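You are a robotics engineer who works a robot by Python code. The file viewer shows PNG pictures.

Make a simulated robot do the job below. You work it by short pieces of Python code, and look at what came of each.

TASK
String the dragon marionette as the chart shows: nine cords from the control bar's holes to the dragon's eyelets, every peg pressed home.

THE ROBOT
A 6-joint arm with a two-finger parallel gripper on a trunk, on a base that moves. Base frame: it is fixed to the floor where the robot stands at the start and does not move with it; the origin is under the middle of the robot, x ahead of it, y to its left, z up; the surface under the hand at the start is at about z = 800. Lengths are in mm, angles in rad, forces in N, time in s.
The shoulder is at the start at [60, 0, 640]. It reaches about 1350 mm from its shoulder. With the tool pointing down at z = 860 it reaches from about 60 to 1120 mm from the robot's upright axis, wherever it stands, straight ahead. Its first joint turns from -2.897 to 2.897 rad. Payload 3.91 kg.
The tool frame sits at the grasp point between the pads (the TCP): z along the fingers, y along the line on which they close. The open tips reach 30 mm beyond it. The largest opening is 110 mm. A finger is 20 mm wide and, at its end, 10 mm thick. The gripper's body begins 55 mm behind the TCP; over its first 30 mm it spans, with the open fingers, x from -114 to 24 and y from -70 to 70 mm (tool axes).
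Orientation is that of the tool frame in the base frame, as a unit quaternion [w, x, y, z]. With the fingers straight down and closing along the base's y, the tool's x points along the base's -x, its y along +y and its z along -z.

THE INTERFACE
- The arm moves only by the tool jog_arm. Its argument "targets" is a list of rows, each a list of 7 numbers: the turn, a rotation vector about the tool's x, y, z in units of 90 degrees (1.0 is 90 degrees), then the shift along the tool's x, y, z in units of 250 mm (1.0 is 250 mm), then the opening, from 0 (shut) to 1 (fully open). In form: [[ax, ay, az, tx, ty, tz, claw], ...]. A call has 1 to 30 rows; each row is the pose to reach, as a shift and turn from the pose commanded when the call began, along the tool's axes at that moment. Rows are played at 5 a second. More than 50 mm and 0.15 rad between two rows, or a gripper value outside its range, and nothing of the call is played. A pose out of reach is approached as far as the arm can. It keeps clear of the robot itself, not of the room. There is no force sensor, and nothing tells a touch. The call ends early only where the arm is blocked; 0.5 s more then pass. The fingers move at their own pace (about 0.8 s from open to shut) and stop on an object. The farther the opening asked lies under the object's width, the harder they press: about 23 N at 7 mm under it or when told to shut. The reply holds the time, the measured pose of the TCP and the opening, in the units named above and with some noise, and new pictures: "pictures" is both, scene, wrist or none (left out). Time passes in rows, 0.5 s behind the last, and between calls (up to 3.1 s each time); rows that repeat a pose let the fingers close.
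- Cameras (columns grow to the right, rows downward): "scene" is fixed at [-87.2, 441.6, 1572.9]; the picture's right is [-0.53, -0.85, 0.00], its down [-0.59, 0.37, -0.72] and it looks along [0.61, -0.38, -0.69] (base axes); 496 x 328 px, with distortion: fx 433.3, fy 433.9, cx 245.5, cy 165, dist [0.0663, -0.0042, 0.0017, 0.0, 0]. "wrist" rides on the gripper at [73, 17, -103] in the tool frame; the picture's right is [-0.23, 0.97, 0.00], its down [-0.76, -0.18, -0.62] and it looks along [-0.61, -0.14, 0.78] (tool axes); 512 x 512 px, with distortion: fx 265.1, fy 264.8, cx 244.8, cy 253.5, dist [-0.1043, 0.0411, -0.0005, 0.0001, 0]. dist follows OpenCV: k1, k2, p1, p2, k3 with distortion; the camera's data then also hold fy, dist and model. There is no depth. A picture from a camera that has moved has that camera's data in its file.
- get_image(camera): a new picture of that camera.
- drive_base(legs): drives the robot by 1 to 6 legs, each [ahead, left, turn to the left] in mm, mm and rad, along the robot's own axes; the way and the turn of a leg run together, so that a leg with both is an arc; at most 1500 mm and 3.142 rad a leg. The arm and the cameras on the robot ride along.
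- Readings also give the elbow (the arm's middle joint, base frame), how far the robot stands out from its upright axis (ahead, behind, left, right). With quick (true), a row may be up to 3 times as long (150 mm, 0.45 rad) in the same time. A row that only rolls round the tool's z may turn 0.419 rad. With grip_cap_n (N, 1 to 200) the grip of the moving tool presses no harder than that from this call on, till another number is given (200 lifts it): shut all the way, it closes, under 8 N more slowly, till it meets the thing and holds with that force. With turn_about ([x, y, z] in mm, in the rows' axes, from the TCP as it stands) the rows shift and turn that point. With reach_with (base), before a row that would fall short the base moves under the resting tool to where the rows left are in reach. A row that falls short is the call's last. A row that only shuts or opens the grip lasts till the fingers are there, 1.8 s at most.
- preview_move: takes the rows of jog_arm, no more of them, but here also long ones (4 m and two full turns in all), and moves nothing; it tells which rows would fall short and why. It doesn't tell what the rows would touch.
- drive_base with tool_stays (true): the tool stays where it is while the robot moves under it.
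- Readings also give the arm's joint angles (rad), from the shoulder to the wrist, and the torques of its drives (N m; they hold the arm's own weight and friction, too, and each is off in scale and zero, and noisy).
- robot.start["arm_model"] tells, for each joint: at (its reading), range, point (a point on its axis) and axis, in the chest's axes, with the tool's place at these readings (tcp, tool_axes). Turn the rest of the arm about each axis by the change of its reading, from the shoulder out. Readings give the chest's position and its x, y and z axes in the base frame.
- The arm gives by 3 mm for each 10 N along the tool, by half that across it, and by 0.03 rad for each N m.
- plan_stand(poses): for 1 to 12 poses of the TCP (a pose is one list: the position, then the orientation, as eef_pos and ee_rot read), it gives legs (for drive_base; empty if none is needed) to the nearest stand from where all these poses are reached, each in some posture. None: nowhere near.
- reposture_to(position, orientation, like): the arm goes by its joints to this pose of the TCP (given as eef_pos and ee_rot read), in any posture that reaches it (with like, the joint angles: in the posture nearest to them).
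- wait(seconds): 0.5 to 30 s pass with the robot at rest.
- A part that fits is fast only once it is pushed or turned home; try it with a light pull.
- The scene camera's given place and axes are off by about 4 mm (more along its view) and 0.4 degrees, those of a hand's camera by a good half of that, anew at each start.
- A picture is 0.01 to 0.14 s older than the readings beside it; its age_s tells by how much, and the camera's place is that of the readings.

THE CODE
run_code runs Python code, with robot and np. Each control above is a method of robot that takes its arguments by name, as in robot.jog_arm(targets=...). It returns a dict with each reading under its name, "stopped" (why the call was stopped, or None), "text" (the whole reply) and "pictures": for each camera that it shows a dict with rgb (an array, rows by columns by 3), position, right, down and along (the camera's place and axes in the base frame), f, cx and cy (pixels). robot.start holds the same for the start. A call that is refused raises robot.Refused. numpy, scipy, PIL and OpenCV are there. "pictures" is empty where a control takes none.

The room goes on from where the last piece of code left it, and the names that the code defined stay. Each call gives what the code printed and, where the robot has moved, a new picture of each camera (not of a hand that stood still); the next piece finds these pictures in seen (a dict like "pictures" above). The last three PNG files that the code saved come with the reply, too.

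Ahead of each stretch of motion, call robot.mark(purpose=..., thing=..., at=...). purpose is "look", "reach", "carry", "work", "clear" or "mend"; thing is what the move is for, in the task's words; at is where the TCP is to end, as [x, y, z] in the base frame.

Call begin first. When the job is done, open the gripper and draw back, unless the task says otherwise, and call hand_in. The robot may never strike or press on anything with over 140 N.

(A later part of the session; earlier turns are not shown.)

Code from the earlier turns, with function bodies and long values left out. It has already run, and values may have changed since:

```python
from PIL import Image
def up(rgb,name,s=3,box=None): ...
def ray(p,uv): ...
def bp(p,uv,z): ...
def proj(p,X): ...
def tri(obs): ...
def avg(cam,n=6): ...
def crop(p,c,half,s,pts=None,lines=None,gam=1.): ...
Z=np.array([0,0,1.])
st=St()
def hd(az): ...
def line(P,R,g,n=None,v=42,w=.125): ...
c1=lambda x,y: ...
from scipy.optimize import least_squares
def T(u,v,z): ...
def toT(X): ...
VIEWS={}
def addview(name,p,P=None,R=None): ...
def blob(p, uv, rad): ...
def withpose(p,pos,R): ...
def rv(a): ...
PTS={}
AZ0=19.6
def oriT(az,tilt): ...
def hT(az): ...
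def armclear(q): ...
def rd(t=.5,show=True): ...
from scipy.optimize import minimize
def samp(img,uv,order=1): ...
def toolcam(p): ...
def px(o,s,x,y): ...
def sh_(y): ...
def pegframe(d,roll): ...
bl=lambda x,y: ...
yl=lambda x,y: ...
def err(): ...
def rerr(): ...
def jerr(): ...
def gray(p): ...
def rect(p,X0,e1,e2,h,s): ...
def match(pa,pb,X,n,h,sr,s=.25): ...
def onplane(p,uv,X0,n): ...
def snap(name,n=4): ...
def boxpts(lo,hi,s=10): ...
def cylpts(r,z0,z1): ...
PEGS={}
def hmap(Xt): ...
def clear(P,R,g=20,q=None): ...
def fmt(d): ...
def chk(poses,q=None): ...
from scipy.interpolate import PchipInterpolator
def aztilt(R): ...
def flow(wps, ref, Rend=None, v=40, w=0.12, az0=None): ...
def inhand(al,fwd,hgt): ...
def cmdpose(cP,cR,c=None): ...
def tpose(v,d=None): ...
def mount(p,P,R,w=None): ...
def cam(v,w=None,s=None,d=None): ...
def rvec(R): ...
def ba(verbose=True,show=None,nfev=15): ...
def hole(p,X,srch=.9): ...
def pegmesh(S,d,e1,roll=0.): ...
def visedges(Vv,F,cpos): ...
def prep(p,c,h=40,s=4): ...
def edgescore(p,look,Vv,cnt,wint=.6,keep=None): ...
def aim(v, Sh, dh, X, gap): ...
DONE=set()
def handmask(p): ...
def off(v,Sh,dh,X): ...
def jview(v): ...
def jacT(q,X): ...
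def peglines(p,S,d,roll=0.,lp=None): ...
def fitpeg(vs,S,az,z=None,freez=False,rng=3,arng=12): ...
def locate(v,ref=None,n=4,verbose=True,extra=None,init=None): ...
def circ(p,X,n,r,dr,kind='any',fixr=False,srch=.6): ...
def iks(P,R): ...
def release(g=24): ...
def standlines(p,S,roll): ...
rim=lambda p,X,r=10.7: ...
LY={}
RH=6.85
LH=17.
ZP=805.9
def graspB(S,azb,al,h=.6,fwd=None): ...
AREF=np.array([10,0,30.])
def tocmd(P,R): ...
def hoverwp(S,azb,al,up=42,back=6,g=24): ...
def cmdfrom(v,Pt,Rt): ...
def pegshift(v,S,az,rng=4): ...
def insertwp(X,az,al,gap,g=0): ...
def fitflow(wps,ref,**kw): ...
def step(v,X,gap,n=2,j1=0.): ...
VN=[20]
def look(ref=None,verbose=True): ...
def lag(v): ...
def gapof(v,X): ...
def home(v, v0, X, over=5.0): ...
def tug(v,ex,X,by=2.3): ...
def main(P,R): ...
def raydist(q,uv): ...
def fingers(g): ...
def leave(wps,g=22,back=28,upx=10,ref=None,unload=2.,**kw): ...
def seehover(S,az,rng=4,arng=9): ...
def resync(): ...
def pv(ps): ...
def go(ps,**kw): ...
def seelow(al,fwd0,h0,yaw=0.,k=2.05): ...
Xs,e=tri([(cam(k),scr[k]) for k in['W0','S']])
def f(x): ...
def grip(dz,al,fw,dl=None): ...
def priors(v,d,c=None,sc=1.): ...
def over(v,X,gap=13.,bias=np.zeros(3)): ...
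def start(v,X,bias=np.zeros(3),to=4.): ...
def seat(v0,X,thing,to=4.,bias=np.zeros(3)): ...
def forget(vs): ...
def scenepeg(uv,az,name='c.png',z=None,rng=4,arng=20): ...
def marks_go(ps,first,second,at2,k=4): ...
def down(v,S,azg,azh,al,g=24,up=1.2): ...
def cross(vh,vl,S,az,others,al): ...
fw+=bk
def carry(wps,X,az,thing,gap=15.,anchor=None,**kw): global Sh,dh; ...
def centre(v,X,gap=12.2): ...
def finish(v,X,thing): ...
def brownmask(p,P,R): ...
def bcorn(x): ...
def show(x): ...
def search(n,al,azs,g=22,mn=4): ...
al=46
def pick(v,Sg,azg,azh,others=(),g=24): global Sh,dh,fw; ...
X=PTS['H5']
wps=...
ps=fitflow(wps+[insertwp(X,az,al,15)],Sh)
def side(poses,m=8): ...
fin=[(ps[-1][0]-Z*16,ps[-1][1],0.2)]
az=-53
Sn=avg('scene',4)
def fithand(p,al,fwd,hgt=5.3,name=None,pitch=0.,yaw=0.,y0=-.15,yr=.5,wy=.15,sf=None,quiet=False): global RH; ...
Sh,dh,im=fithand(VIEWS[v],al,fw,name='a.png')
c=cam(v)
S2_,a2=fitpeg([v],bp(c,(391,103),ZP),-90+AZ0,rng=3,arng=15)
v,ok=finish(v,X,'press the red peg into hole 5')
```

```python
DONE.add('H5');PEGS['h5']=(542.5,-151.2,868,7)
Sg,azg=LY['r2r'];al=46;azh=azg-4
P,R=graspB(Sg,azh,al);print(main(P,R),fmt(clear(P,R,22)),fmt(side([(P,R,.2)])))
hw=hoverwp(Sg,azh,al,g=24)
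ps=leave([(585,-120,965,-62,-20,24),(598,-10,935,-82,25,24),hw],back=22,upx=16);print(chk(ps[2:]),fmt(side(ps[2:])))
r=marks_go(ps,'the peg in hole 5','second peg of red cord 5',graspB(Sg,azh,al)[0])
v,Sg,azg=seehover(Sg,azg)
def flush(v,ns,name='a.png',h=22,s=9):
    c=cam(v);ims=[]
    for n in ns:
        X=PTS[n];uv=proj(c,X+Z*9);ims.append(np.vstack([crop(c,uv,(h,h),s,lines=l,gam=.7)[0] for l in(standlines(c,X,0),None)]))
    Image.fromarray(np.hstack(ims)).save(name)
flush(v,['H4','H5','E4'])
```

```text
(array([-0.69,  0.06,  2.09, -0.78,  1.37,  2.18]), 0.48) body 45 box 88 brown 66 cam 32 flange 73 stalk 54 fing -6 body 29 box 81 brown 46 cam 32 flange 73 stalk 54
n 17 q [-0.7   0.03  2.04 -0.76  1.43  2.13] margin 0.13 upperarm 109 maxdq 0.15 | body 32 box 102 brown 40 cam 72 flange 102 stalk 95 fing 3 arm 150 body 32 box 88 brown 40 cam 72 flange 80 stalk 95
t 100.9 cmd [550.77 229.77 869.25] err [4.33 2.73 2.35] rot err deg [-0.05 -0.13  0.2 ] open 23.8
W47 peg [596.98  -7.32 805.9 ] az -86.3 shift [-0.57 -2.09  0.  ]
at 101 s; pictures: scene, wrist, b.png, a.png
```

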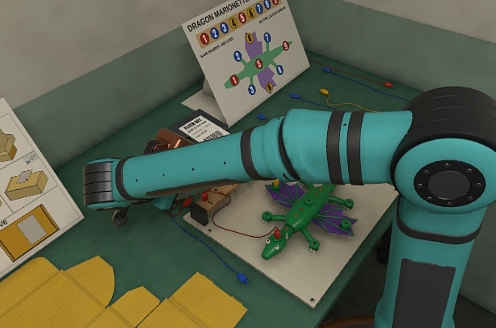

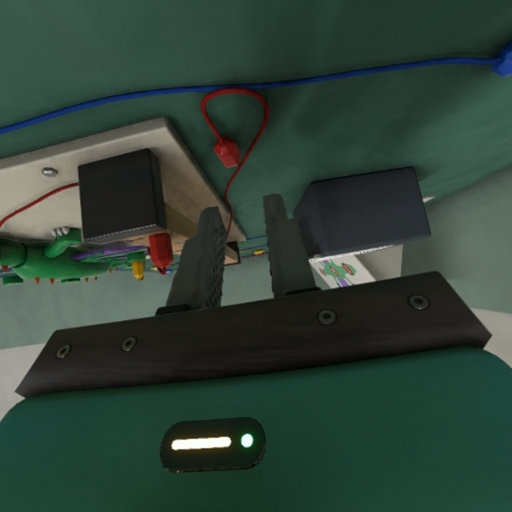

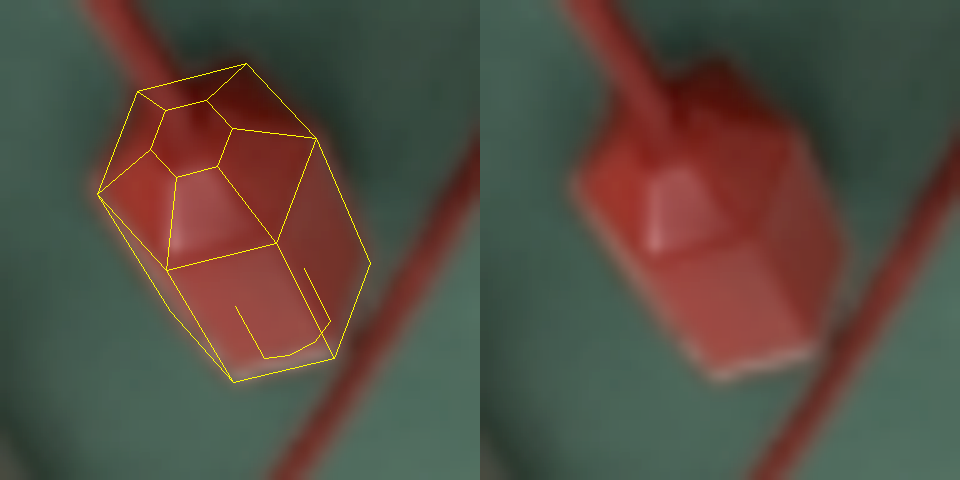

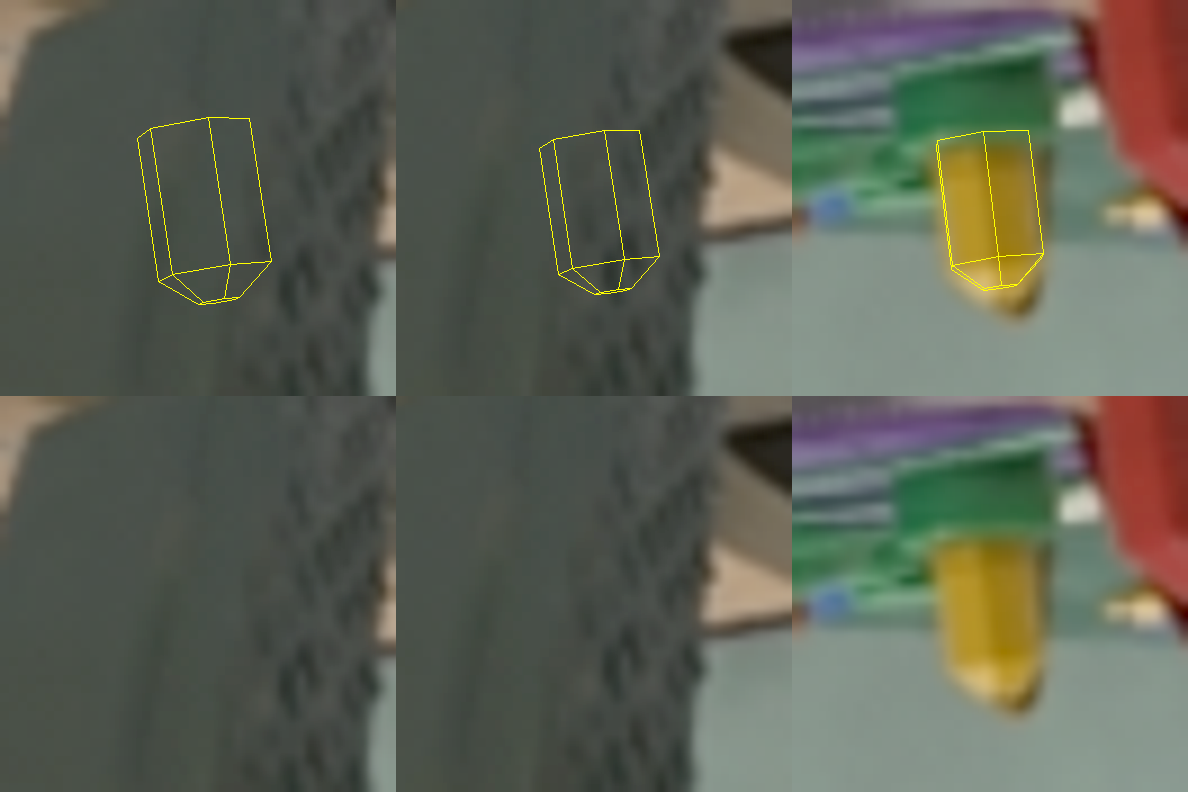

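```python
Sg2=Sg+(LY['r2r'][0]-Sg)@hd(azg)*hd(azg)*.5
print(pick(v,Sg2,azg,azg-1,g=21))
```

```text
n 4 q [-0.69  0.05  2.09 -0.78  1.37  2.18] margin 0.47 upperarm 122 maxdq 0.02 | body 45 box 88 brown 45 cam 31 flange 73 stalk 54 fing -7 arm 109
t 102.2 cmd [549.38 221.54 828.11] err [ 2.42 -0.24  2.59] rot err deg [-0.09 -0.1   0.15] open 21.3
in hand: height 1.71 y 1.80 fwd 16.3 roll 0 size 6.86; score 5.06
hand higher than planned by 4.59; fwd est 23.6; mid y 1.58
CHECK before closing
False
at 102 s; pictures: scene, wrist, b.png, c.png
```

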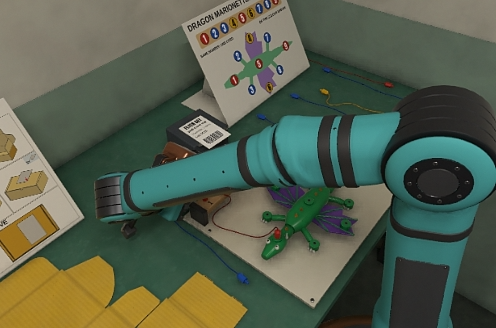

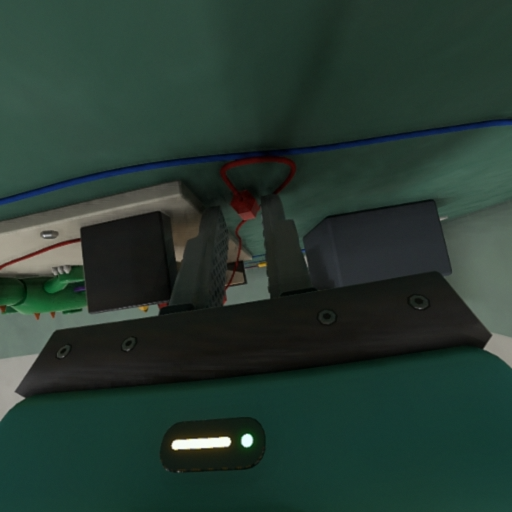

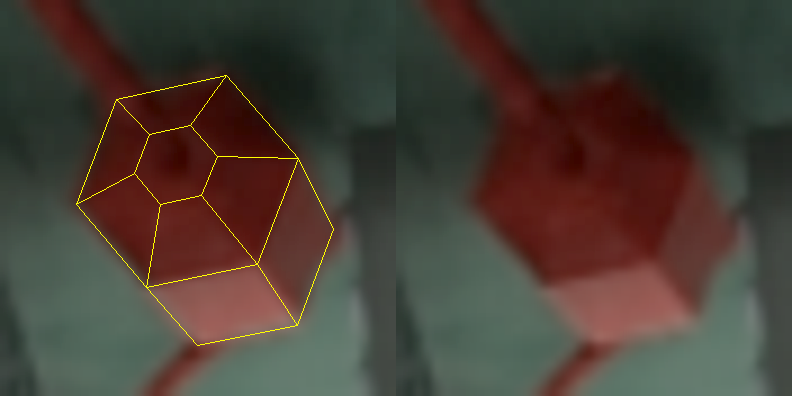

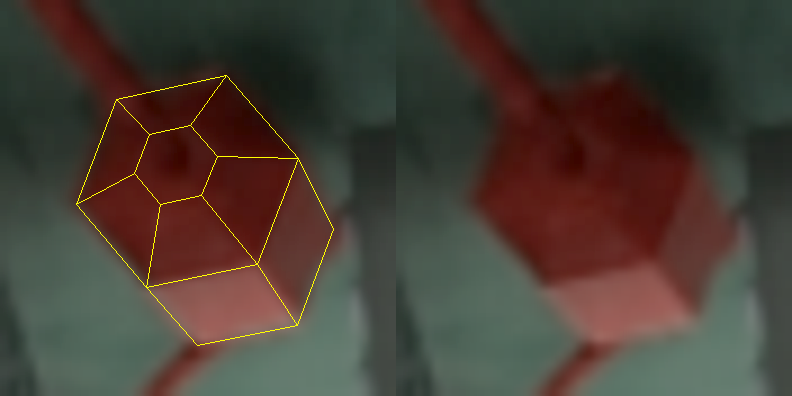

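```python
vl='W%d'%(VN[0]-1);print(vl,v)
ims=[];oo=[]
for vv in['W42','W34',v,vl]:
    im,o_=crop(VIEWS[vv],proj(cam(vv),Xs),(14,14),14,pts=[proj(cam(vv),Xs)],gam=.7);ims.append(im);oo.append(o_)
Image.fromarray(np.hstack(ims)).save('a.png');print(oo)
for vv in['W42','W43','W44']:
    S2_,a2=fitpeg([vv],*LY['r2r'],rng=1,arng=3);print(vv,toT(S2_),a2-AZ0)
```

```text
W48 W47
[(289, 10), (315, 215), (35, 157), (36, 222)]
W42 [597.55  -5.23 805.9 ] -83.32183813419807
W43 [597.07  -5.5  805.9 ] -85.1979487958225
W44 [597.44  -5.58 805.9 ] -84.10680312883554
at 102 s; pictures: a.png
```

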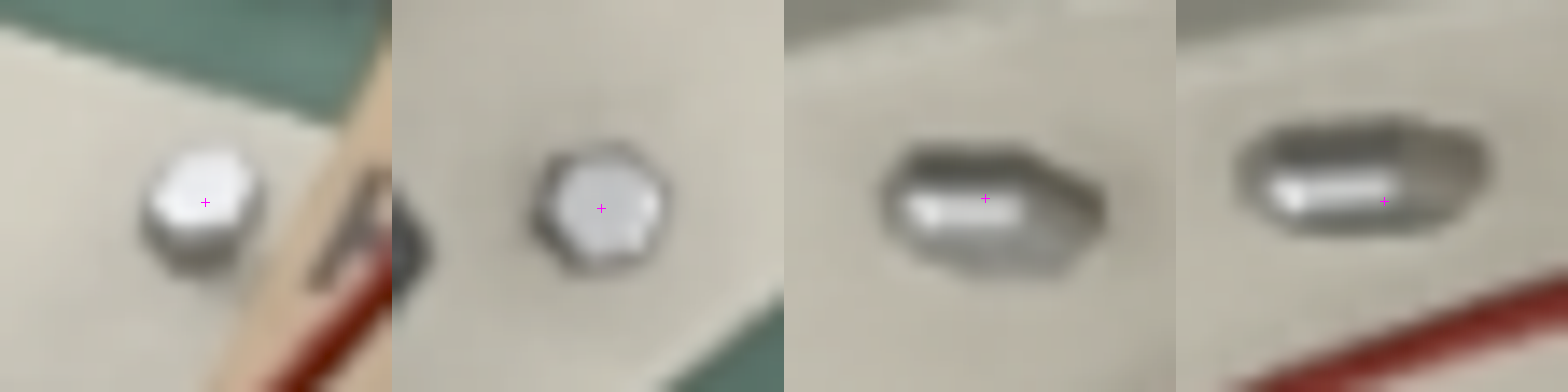

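```python
Sr=T(597.4,-5.45,ZP);ar=-85+AZ0
for vv,uv in[(v,px((35,157),14,993-784,211)),(vl,px((36,222),14,1364-1176,176))]:
    up_=pegshift(vv,Sr,ar,6)
    d=least_squares(lambda d:np.r_[(proj(cam(vv,d=d),np.array([Xs,Sr-hd(ar)*8]))-[uv,up_]).ravel()/.3,priors(vv,d)],np.zeros(6),x_scale=[1,1,1,.005,.005,.005]).x
    P,R=tpose(vv,d);rel=R.T@(Sr-P)-AREF;_,d0,n0=inhand(al,0,0);cP,cR=cmdpose(VIEWS[vv]['cP'],VIEWS[vv]['cR']);print(vv,'fwd %.1f height %.1f y %.1f'%(rel@d0,rel@n0,rel[1]),'true-cmd',P-cP,'true-read',d[:3])
```

```text
W47 fwd 23.0 height -36.4 y -3.9 true-cmd [ 3.01  1.83 -0.24] true-read [-1.3  -1.01 -1.28]
W48 fwd 14.0 height 2.4 y 2.4 true-cmd [ 2.17 -0.54  2.12] true-read [-0.28 -0.38  0.83]
at 102 s; pictures: none, as the robot has not moved
```

```python
azh=azg-1
go(line(st.P-Z*2.8-hd(azh)*2.+st.R[:,1]*2.,st.R,st.g,n=2))
fw=16.;vl,e,ym=seelow(al,fw,5.3,yaw=1,k=0)
Image.open('b.png').save('c.png')
if abs(e)<2 and abs(ym)<3: Sh,dh=grip(-max(0,e) if e>.7 else 0,al,fw)
```

```text
t 103.2 cmd [550.47 224.14 825.31] err [ 1.53 -1.24  3.29] rot err deg [ 0.08 -0.04  0.22] open 21.3
in hand: height 5.66 y 1.55 fwd 16.0 roll 2 size 6.77; score 5.42
hand higher than planned by -0.36; fwd est 16.0; mid y 1.33
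t 103.8 cmd [550.47 224.14 825.31] err [ 2.03 -1.24  2.79] rot err deg [-0.08  0.02 -0.  ] open 12.9
in hand: height 6.17 y 0.09 fwd 16.0 roll 1 size 6.78; score 5.04
at 104 s; pictures: scene, wrist, c.png, b.png
```

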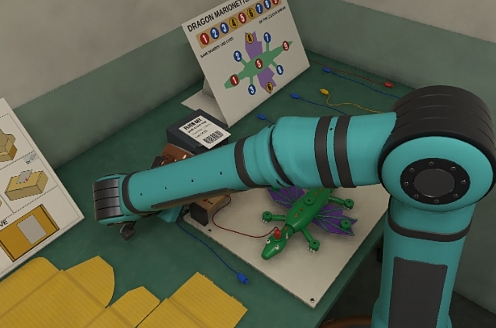

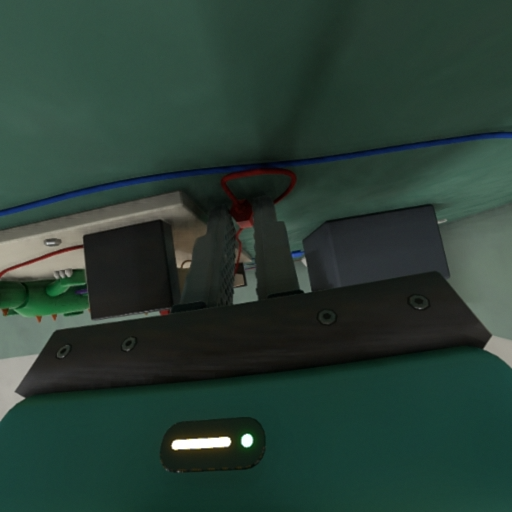

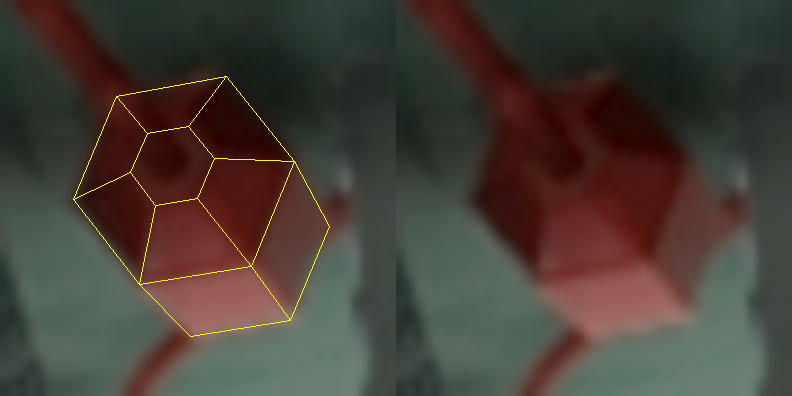

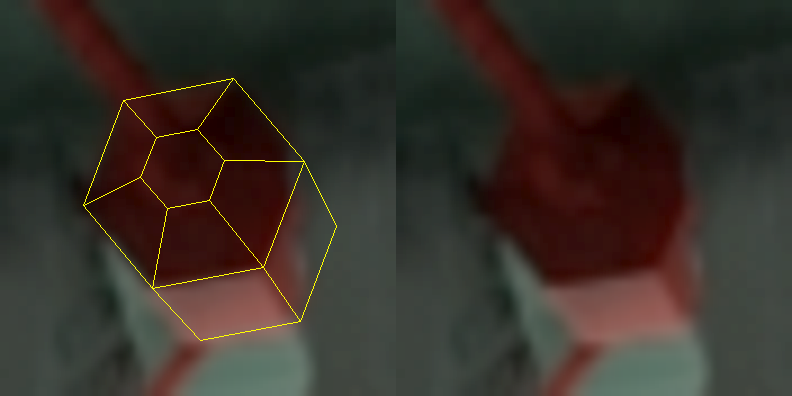

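```python
X=PTS['E5'];az=-112
wps=[(598,-5,850,-88,38,0),(595,-70,1020,-90,10,0),(470,-180,1145,-98,-15,0),(400,-178,1030,-106,-34,0),(362,-148,915,-112,-43,0)]
ps=fitflow(wps+[insertwp(X,az,al,15)],Sh);print(chk(ps),pv(ps),fmt(side([(ps[-1][0]-Z*16,ps[-1][1],.2)])))
v=carry(wps,X,az,'second red peg to eyelet 5',anchor=PTS['H5'])
flush(v,['H4','H5','E4'],'c.png')
```

```text
n 22 q [ 0.51 -0.34  2.32  0.67  1.58  0.96] margin 0.16 upperarm 124 maxdq 0.10 | body 61 box 66 brown 38 cam 50 flange 91 stalk 73 fing 13 arm 129 every row is in reach body 47 box 39 brown 8 cam 149 flange 107 stalk 154
n 22 q [ 0.51 -0.34  2.32  0.67  1.58  0.96] margin 0.16 upperarm 124 maxdq 0.10 | body 61 box 66 brown 38 cam 50 flange 91 stalk 73 fing 13 arm 129
farthest from anchor 305
t 109.7 cmd [384.04 -35.77 895.67] err [ 1.16 -1.63  2.43] rot err deg [-0.05  0.05 -0.11] open 11.2
W51 E2 E7 E6 rms 0.02 true-cmd [ 2.45 -2.29  1.6 ] [-0.08 -0.06  0.03]
in hand: height 3.83 y 0.04 fwd 16.0 roll 30 size 6.76; score 5.53
tip-hole: along hand -0.10, across 2.51; shoulder gap 16.57; lean 0.04 deg
at 110 s; pictures: scene, wrist, b.png, a.png, c.png
```

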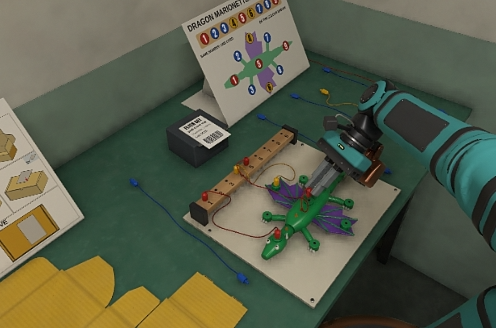

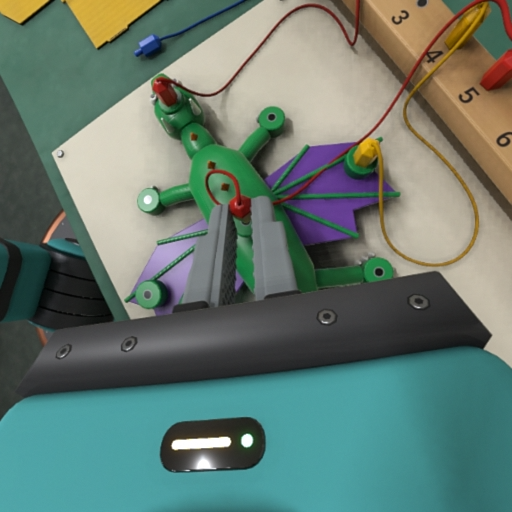

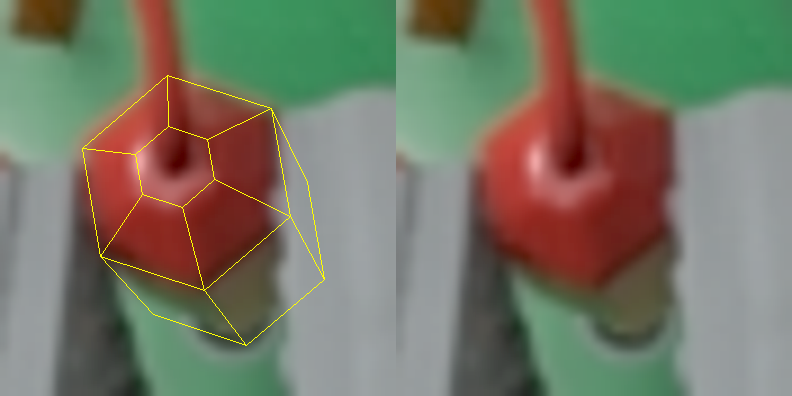

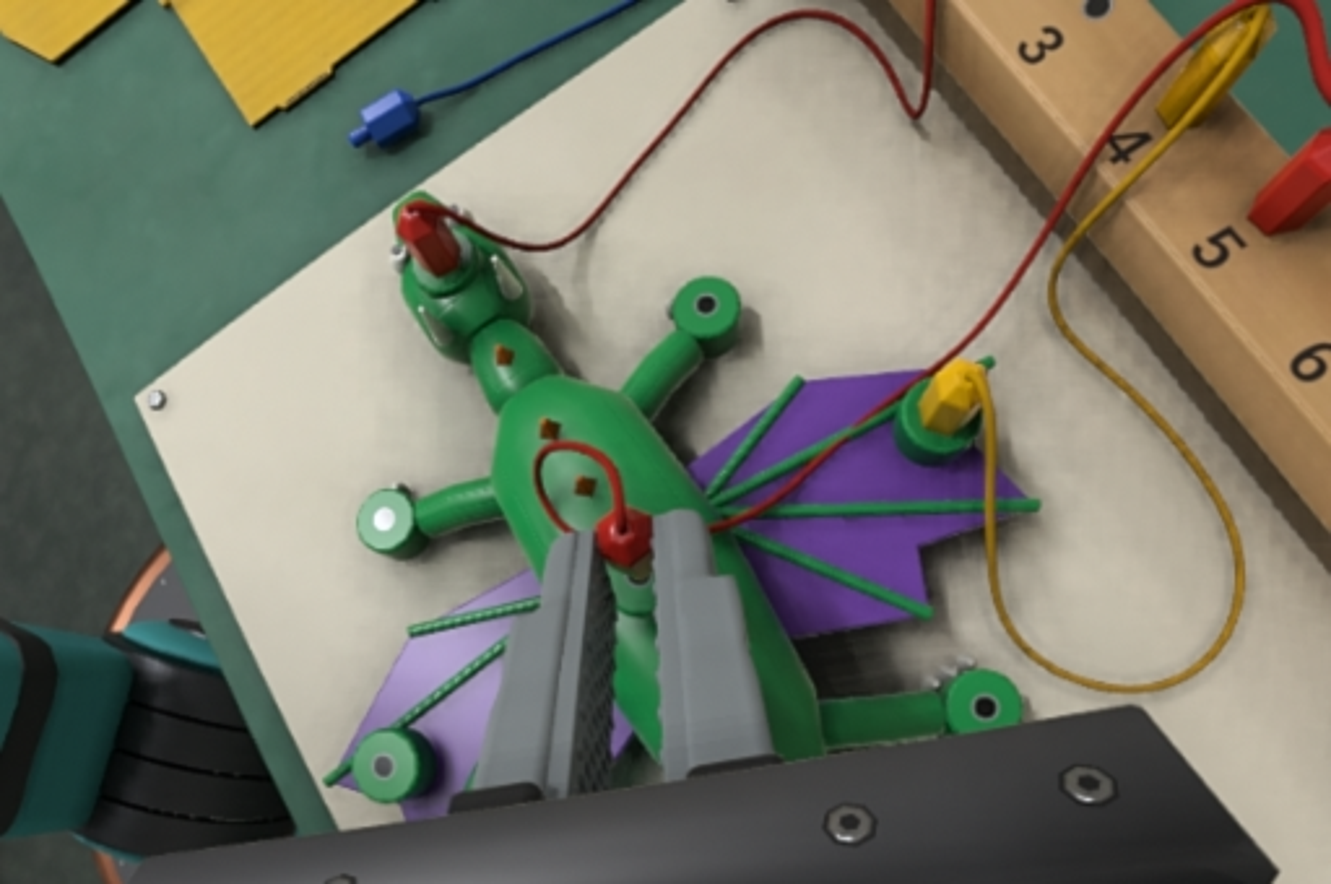

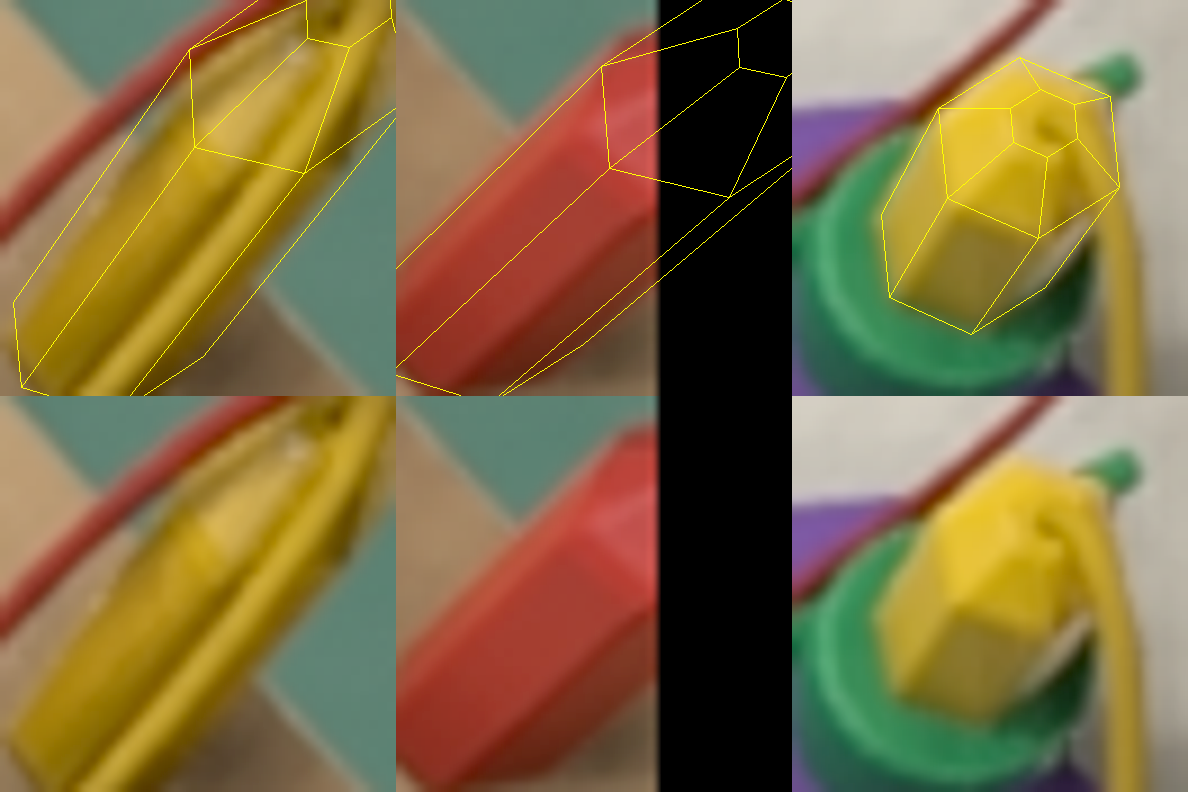

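```python
Wn=avg('wrist',8);Sn=avg('scene',10);c=cam(v);cs=cam(Sn)
Image.fromarray(crop(Wn,(243,205),(48,42),12,pts=[proj(c,X+10.7*hd(a)) for a in range(0,360,20)]+[proj(c,X)],gam=.7)[0]).save('a.png')
Image.fromarray(crop(Sn,proj(cs,X+Z*15)-[14,8],(48,34),14,pts=[proj(cs,X)],gam=.7)[0]).save('b.png')
print(proj(cs,X+Z*15)-[14,8])
```

```text
[295.18 187.1 ]
at 110 s; pictures: a.png, b.png
```

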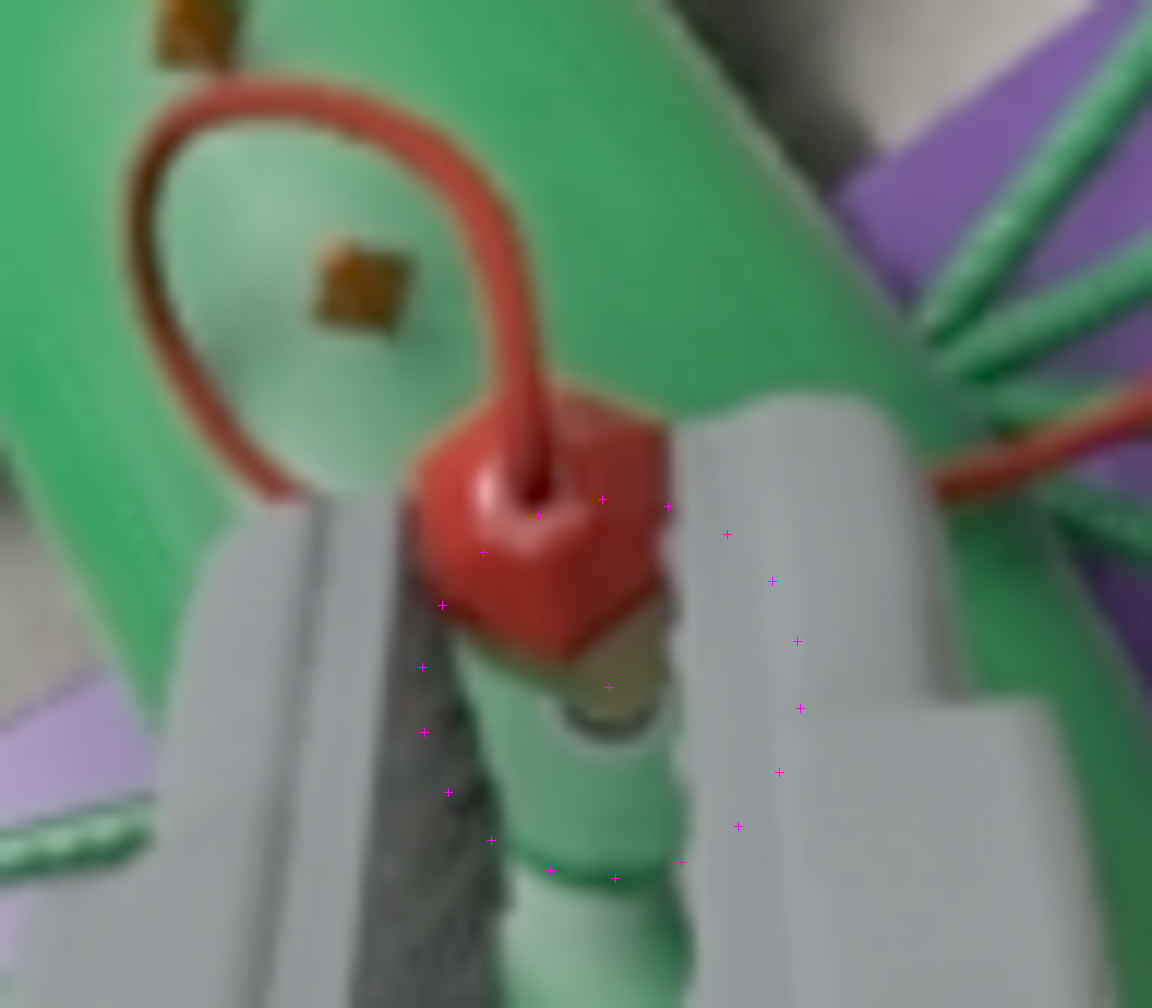

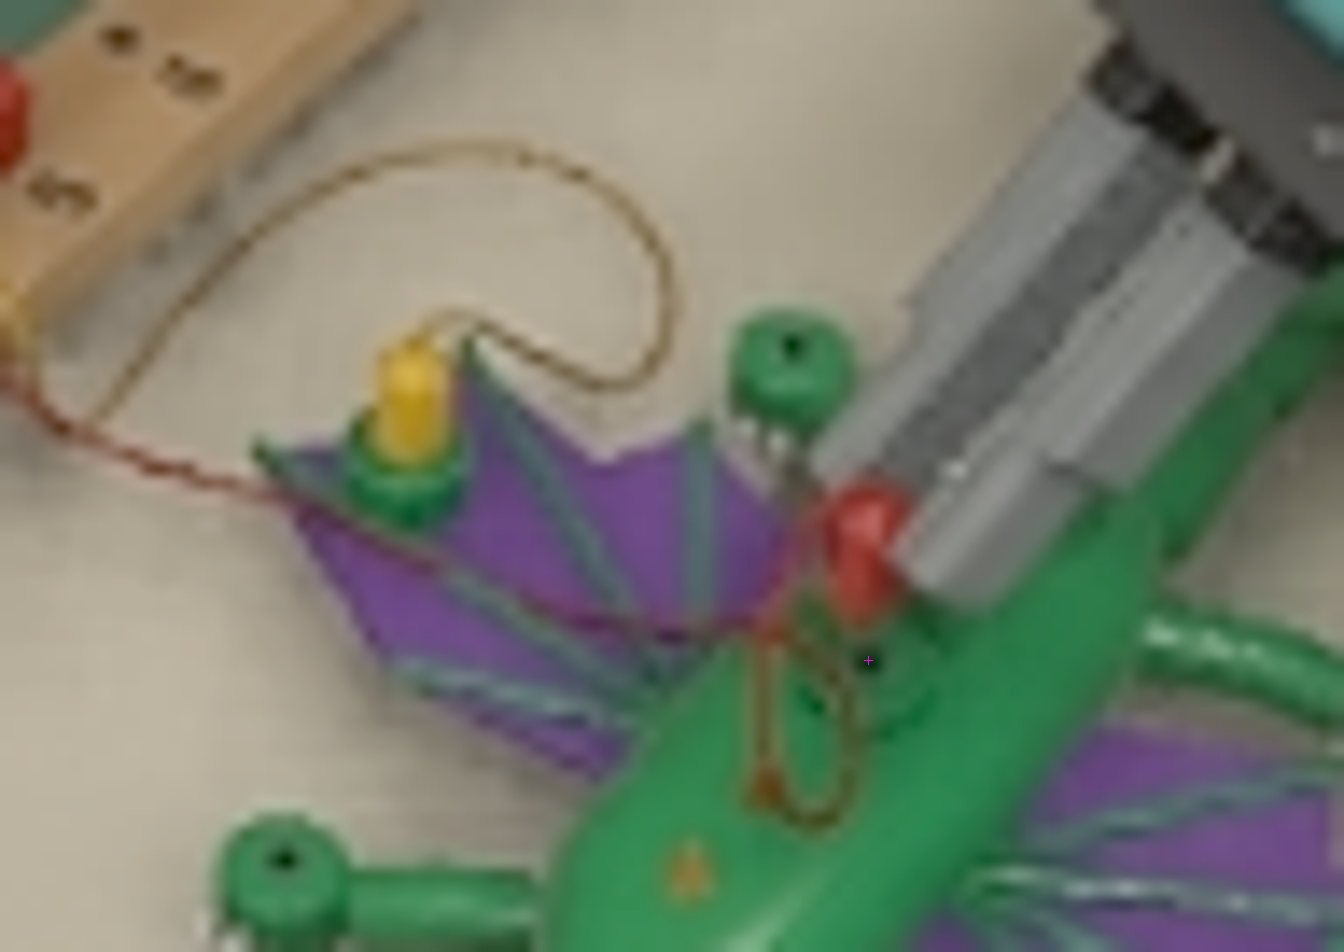

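```python
ow=(243-48,205-42);os_=(295-48,187-34)
sc_=[(520,608),(600,628),(680,636),(740,630),(790,632),(825,662),(850,710),(857,760),(843,808),(812,826),(778,808),(764,760),(764,690),(775,620),(800,540),(830,505)]
sc_=np.array([px(os_,14,*q) for q in sc_]);t=np.arange(len(sc_));tt=np.linspace(0,len(sc_)-1,600);cur=PchipInterpolator(t,sc_)(tt);D=ray(cs,cur)
for q in[(1140,400),(1040,455),(935,487),(280,490),(200,390),(140,230),(170,130)]:
    d=ray(c,px(ow,12,*q))[0];n=np.cross(D,d);n/=np.linalg.norm(n,axis=1,keepdims=True);s=n@(c['position']-cs['position'])
    for i in np.where(s[1:]*s[:-1]<0)[0]: print(q,'t %.1f'%tt[i],toT(tri([(c,px(ow,12,*q)),(cs,cur[i])])[0]-X))
for k in(3,4,5,6):
    print(k,[toT(bp(cs,sc_[k],X[2]+z)-X)[:2] for z in(-3,1,5)],[((proj(c,bp(cs,sc_[k],X[2]+z))-ow+.5)*12).round() for z in(-3,1,5)])
```

```text
(1140, 400) t 1.8 [ 35.89   1.82 -17.19]
(1040, 455) t 2.4 [ 28.52   1.09 -12.44]
(935, 487) t 3.1 [21.69  1.31 -6.59]
(280, 490) t 6.7 [-9.53 18.95  3.19]
(280, 490) t 8.1 [-10.41  23.08  -7.58]
(200, 390) t 6.1 [-9.59 22.23 13.21]
(200, 390) t 8.7 [-11.05  29.62  -4.  ]
(140, 230) t 5.2 [-6.97 25.89 25.19]
(140, 230) t 9.6 [-8.66 36.99  2.49]
(170, 130) t 4.4 [-2.81 26.99 30.04]
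(170, 130) t 10.8 [-3.8  37.22 10.09]
3 [array([20.69,  4.66]), array([18.96,  7.9 ]), array([17.22, 11.15])] [array([885., 432.]), array([822., 381.]), array([757., 328.])]
4 [array([14.21,  0.07]), array([12.51,  3.34]), array([10.82,  6.62])] [array([831., 560.]), array([767., 511.]), array([700., 460.])]
5 [array([6.38, 2.02]), array([4.73, 5.28]), array([3.07, 8.55])] [array([695., 608.]), array([629., 559.]), array([561., 509.])]
6 [array([-2.16,  8.13]), array([-3.77, 11.36]), array([-5.38, 14.59])] [array([511., 602.]), array([444., 554.]), array([375., 504.])]
at 110 s; pictures: none, as the robot has not moved
```

```python
v0,o=centre(v,X)
if o>1.6: v0,o=centre(v0,X,11.8)
robot.mark(purpose='work',thing='press the red peg into eyelet 5',at=(st.P-Z*12).tolist())
v=start(v0,X);_=fithand(VIEWS[v],al,fw,hgt=4)
Wn=avg('wrist',6);Sn=avg('scene',10);c=cam(v)
Image.fromarray(crop(Wn,(243,205),(48,42),9,pts=[proj(c,X+10.7*hd(a)) for a in range(0,360,20)]+[proj(c,X)],gam=.7)[0]).save('a.png')
Image.fromarray(crop(Sn,proj(cs,X+Z*8),(24,20),20,gam=.7)[0]).save('b.png')
```

```text
step [-2.52  0.   -4.37] dq [ 3.36 -1.39  9.37 -1.36 -4.35 -7.37]
t 110.4 cmd [381.52 -35.76 891.3 ] err [1.18 0.16 2.2 ] rot err deg [-0.05 -0.01  0.04] open 11.2
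W52 E2 E7 E6 rms 0.04 true-cmd [ 2.07 -1.28  1.44] [-0.06 -0.11  0.03]
tip-hole: along hand -1.01, across -0.40; shoulder gap 12.04; lean 0.05 deg
step [ 0.35 -1.02 -8.04] dq [  1.96   6.97  10.62  -0.76 -12.73 -12.27]
t 111.5 cmd [381.87 -36.79 883.26] err [ 1.43 -0.51  3.94] rot err deg [ 0.13 -0.04  0.11] open 11.2
W53 E2 E7 E6 rms 0.05 true-cmd [ 2.26 -1.46  3.77] [ 0.12 -0.08  0.05]
tip-hole: along hand 0.03, across 0.16; shoulder gap 6.41; lean 0.16 deg
extra lag 2.41 [-0.92, -1.99, -1.11, -16.02, 0.14, -0.14, -0.35]
in hand: height 3.76 y -0.02 fwd 16.0 roll 30 size 6.73; score 5.39
at 111 s; pictures: scene, wrist, a.png, b.png
```

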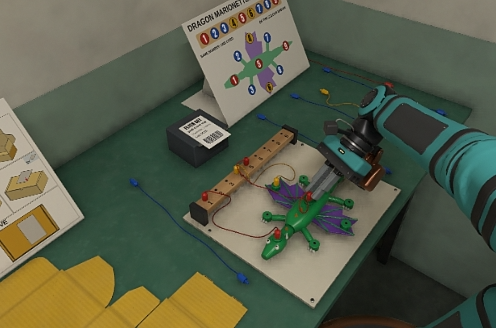

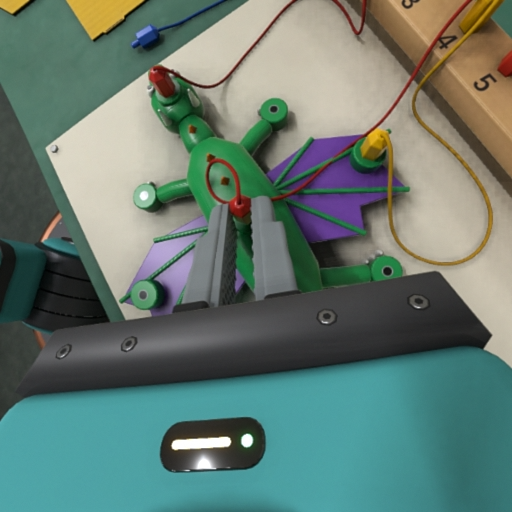

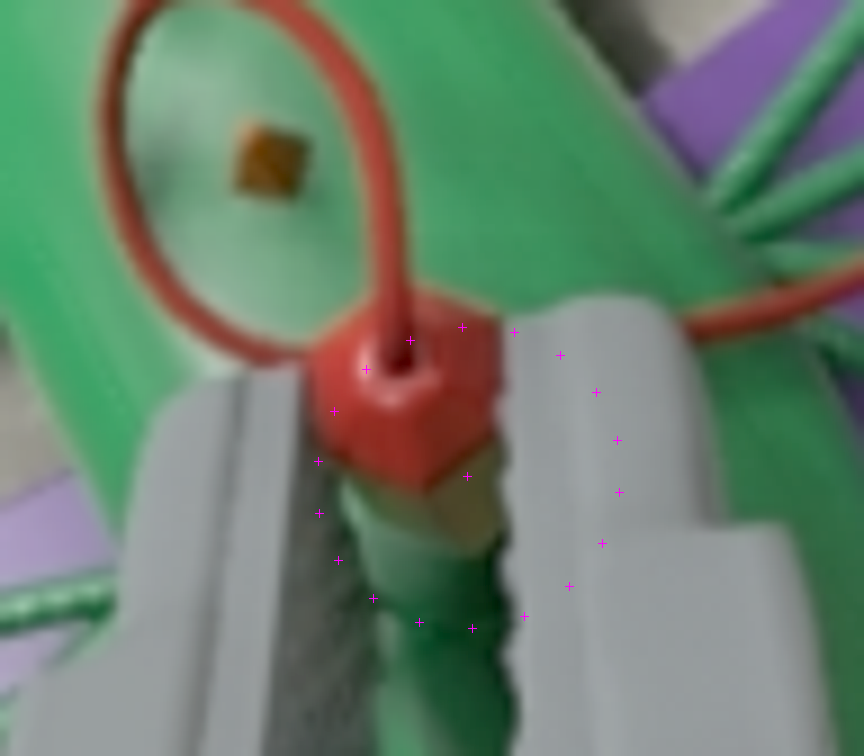

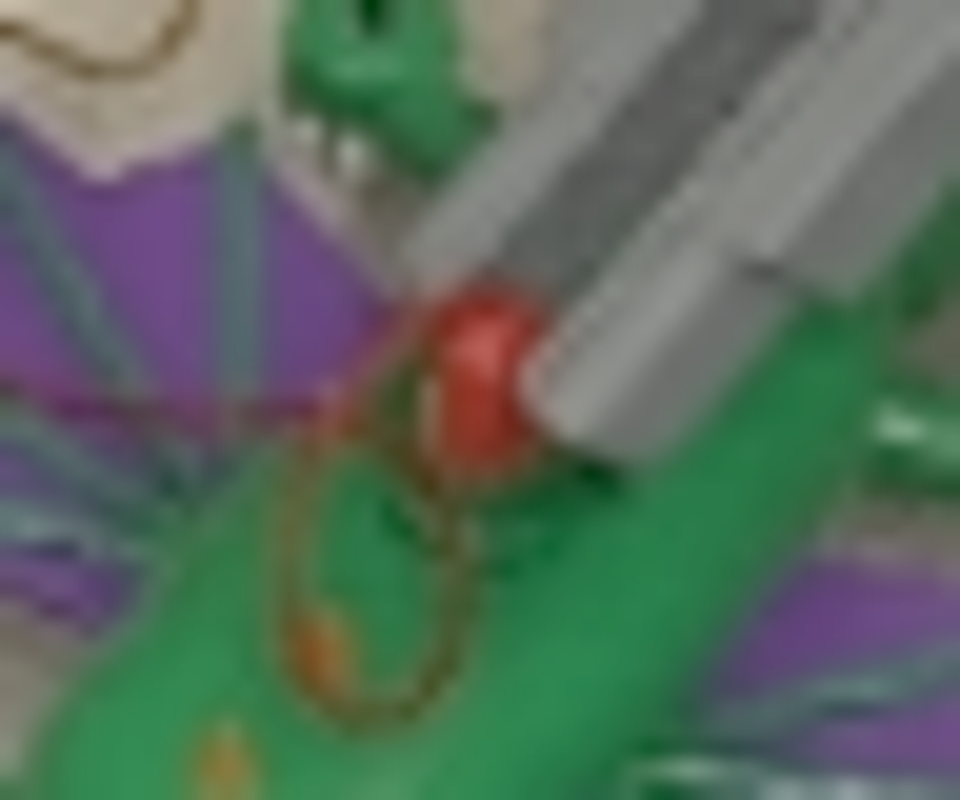

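```python
v,ex=home(v,v0,X)
if ex>3. and gapof(v,X)<1.8: v=tug(v,ex,X,2.6)
Wn=avg('wrist',6);Sn=avg('scene',10);c=cam(v)
Image.fromarray(np.hstack([crop(Wn,(243,205),(48,40),8,gam=.7)[0],crop(Sn,proj(cs,X+Z*8),(24,20),16,gam=.7)[0]])).save('a.png')
```

```text
t 112.3 cmd [381.87 -36.79 874.26] err [ 1.43 -0.81  8.14] rot err deg [ 0.74 -0.19 -0.2 ] open 11.2
W54 E2 E7 E6 rms 0.04 true-cmd [ 2.34 -2.02  7.36] [ 0.64 -0.2   0.02]
tip-hole: along hand 0.22, across 0.32; shoulder gap 1.23; lean 0.69 deg
pressed: extra lag 6.23 [-1.23, 0.26, -0.89, -11.42, -0.98, -1.15, -0.27]
in hand: height 3.20 y -0.78 fwd 16.0 roll -23 size 6.81; score 5.30
t 113.0 cmd [381.87 -36.79 883.08] err [ 1.63 -0.51 -0.38] rot err deg [-0.26  0.06 -0.11] open 11.2
W55 E2 E7 E6 rms 0.04 true-cmd [ 2.57 -1.61 -1.08] [-0.22  0.05  0.03]
pull: hand rose 0.02 of 2.6 [-1.04, -4.56, -1.26, -20.37, 1.5, 1.13, -0.34]
at 113 s; pictures: scene, wrist, a.png
```

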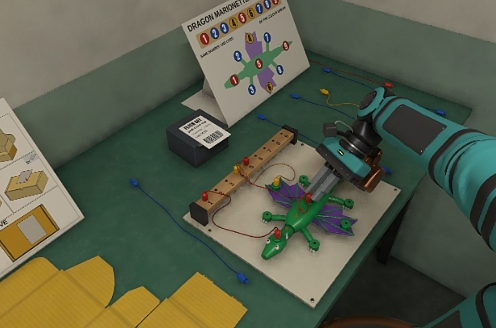

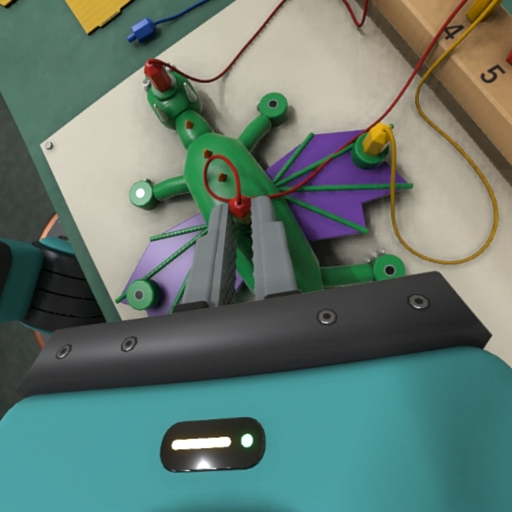

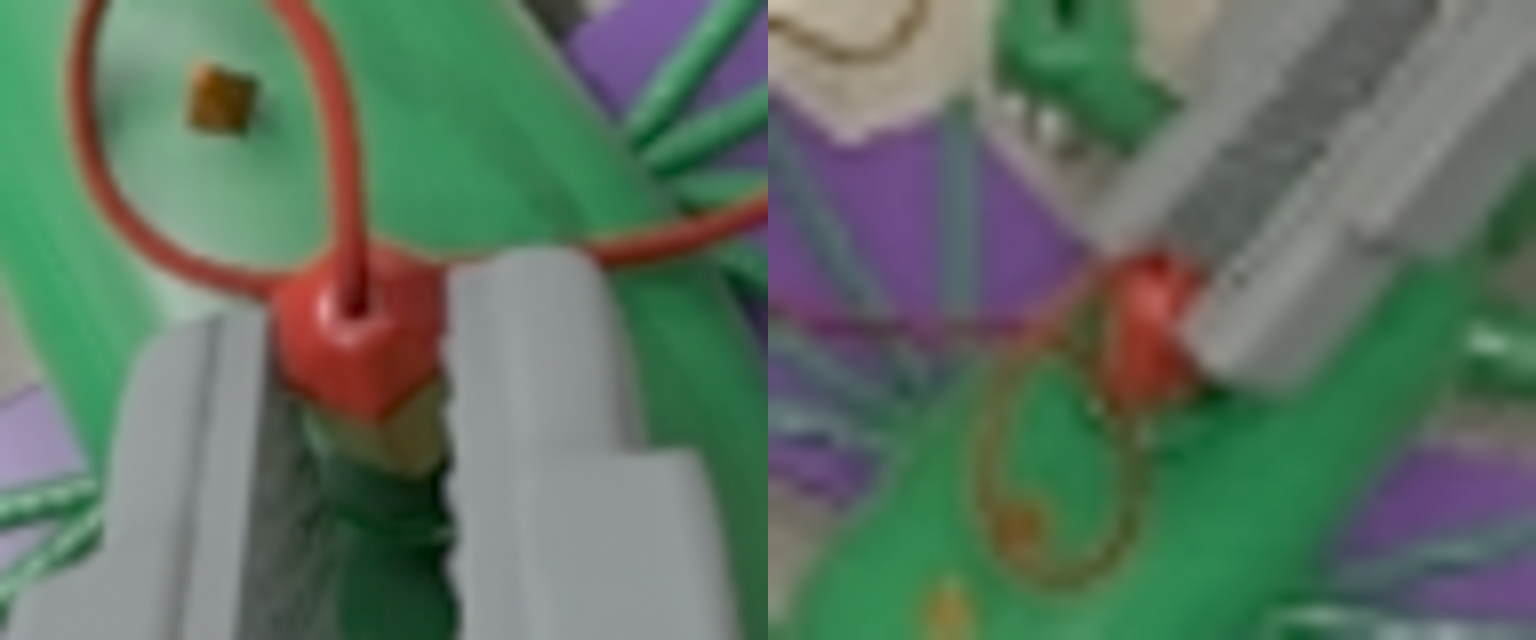

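```python
forget(['W53','W54','W55'])
DONE.add('E5');PEGS['e5']=(357.9,-142.2,872,7)
Sg,azg=LY['b4f'];print(toT(Sg),azg-AZ0);al=48;azh=azg
P,R=graspB(Sg,azh,al);print(main(P,R),fmt(side([(P,R,.2)])))
hw=hoverwp(Sg,azh,al,g=26)
ps=leave([(420,-150,1000,-85,-22,24),(620,-30,985,-35,15,26),(730,32,900,-16,42,26),hw],back=26,upx=14);print(chk(ps[2:]),fmt(side(ps[2:])))
r=marks_go(ps,'the peg in eyelet 5','far peg of the left blue cord',graspB(Sg,azh,al)[0])
v,Sg,azg=seehover(Sg,azg)
Sn=avg('scene',8);Image.fromarray(crop(Sn,(270,195),(90,60),8,gam=.8)[0]).save('a.png')
```

```text
[750.86  36.46 805.88] -7.370874357402064
(array([-0.49, -0.01,  2.18, -0.93,  0.26,  1.11]), 0.39) body 43 box 87 brown 114 cam 27 flange 69 stalk 49
n 23 q [-0.5  -0.05  2.14 -0.74  0.32  0.9 ] margin 0.25 upperarm 140 maxdq 0.17 | body 62 box 80 brown 36 cam 68 flange 110 stalk 90 fing 8 arm 99 body 62 box 65 brown 36 cam 68 flange 110 stalk 90
t 119.4 cmd [658.59 278.49 868.8 ] err [-1.19 -0.09  2.5 ] rot err deg [ 0.2  -0.06  0.05] open 25.4
W56 peg [752.1   36.39 805.88] az -6.6 shift [ 1.24 -0.07  0.  ]
at 119 s; pictures: scene, wrist, b.png, a.png
```

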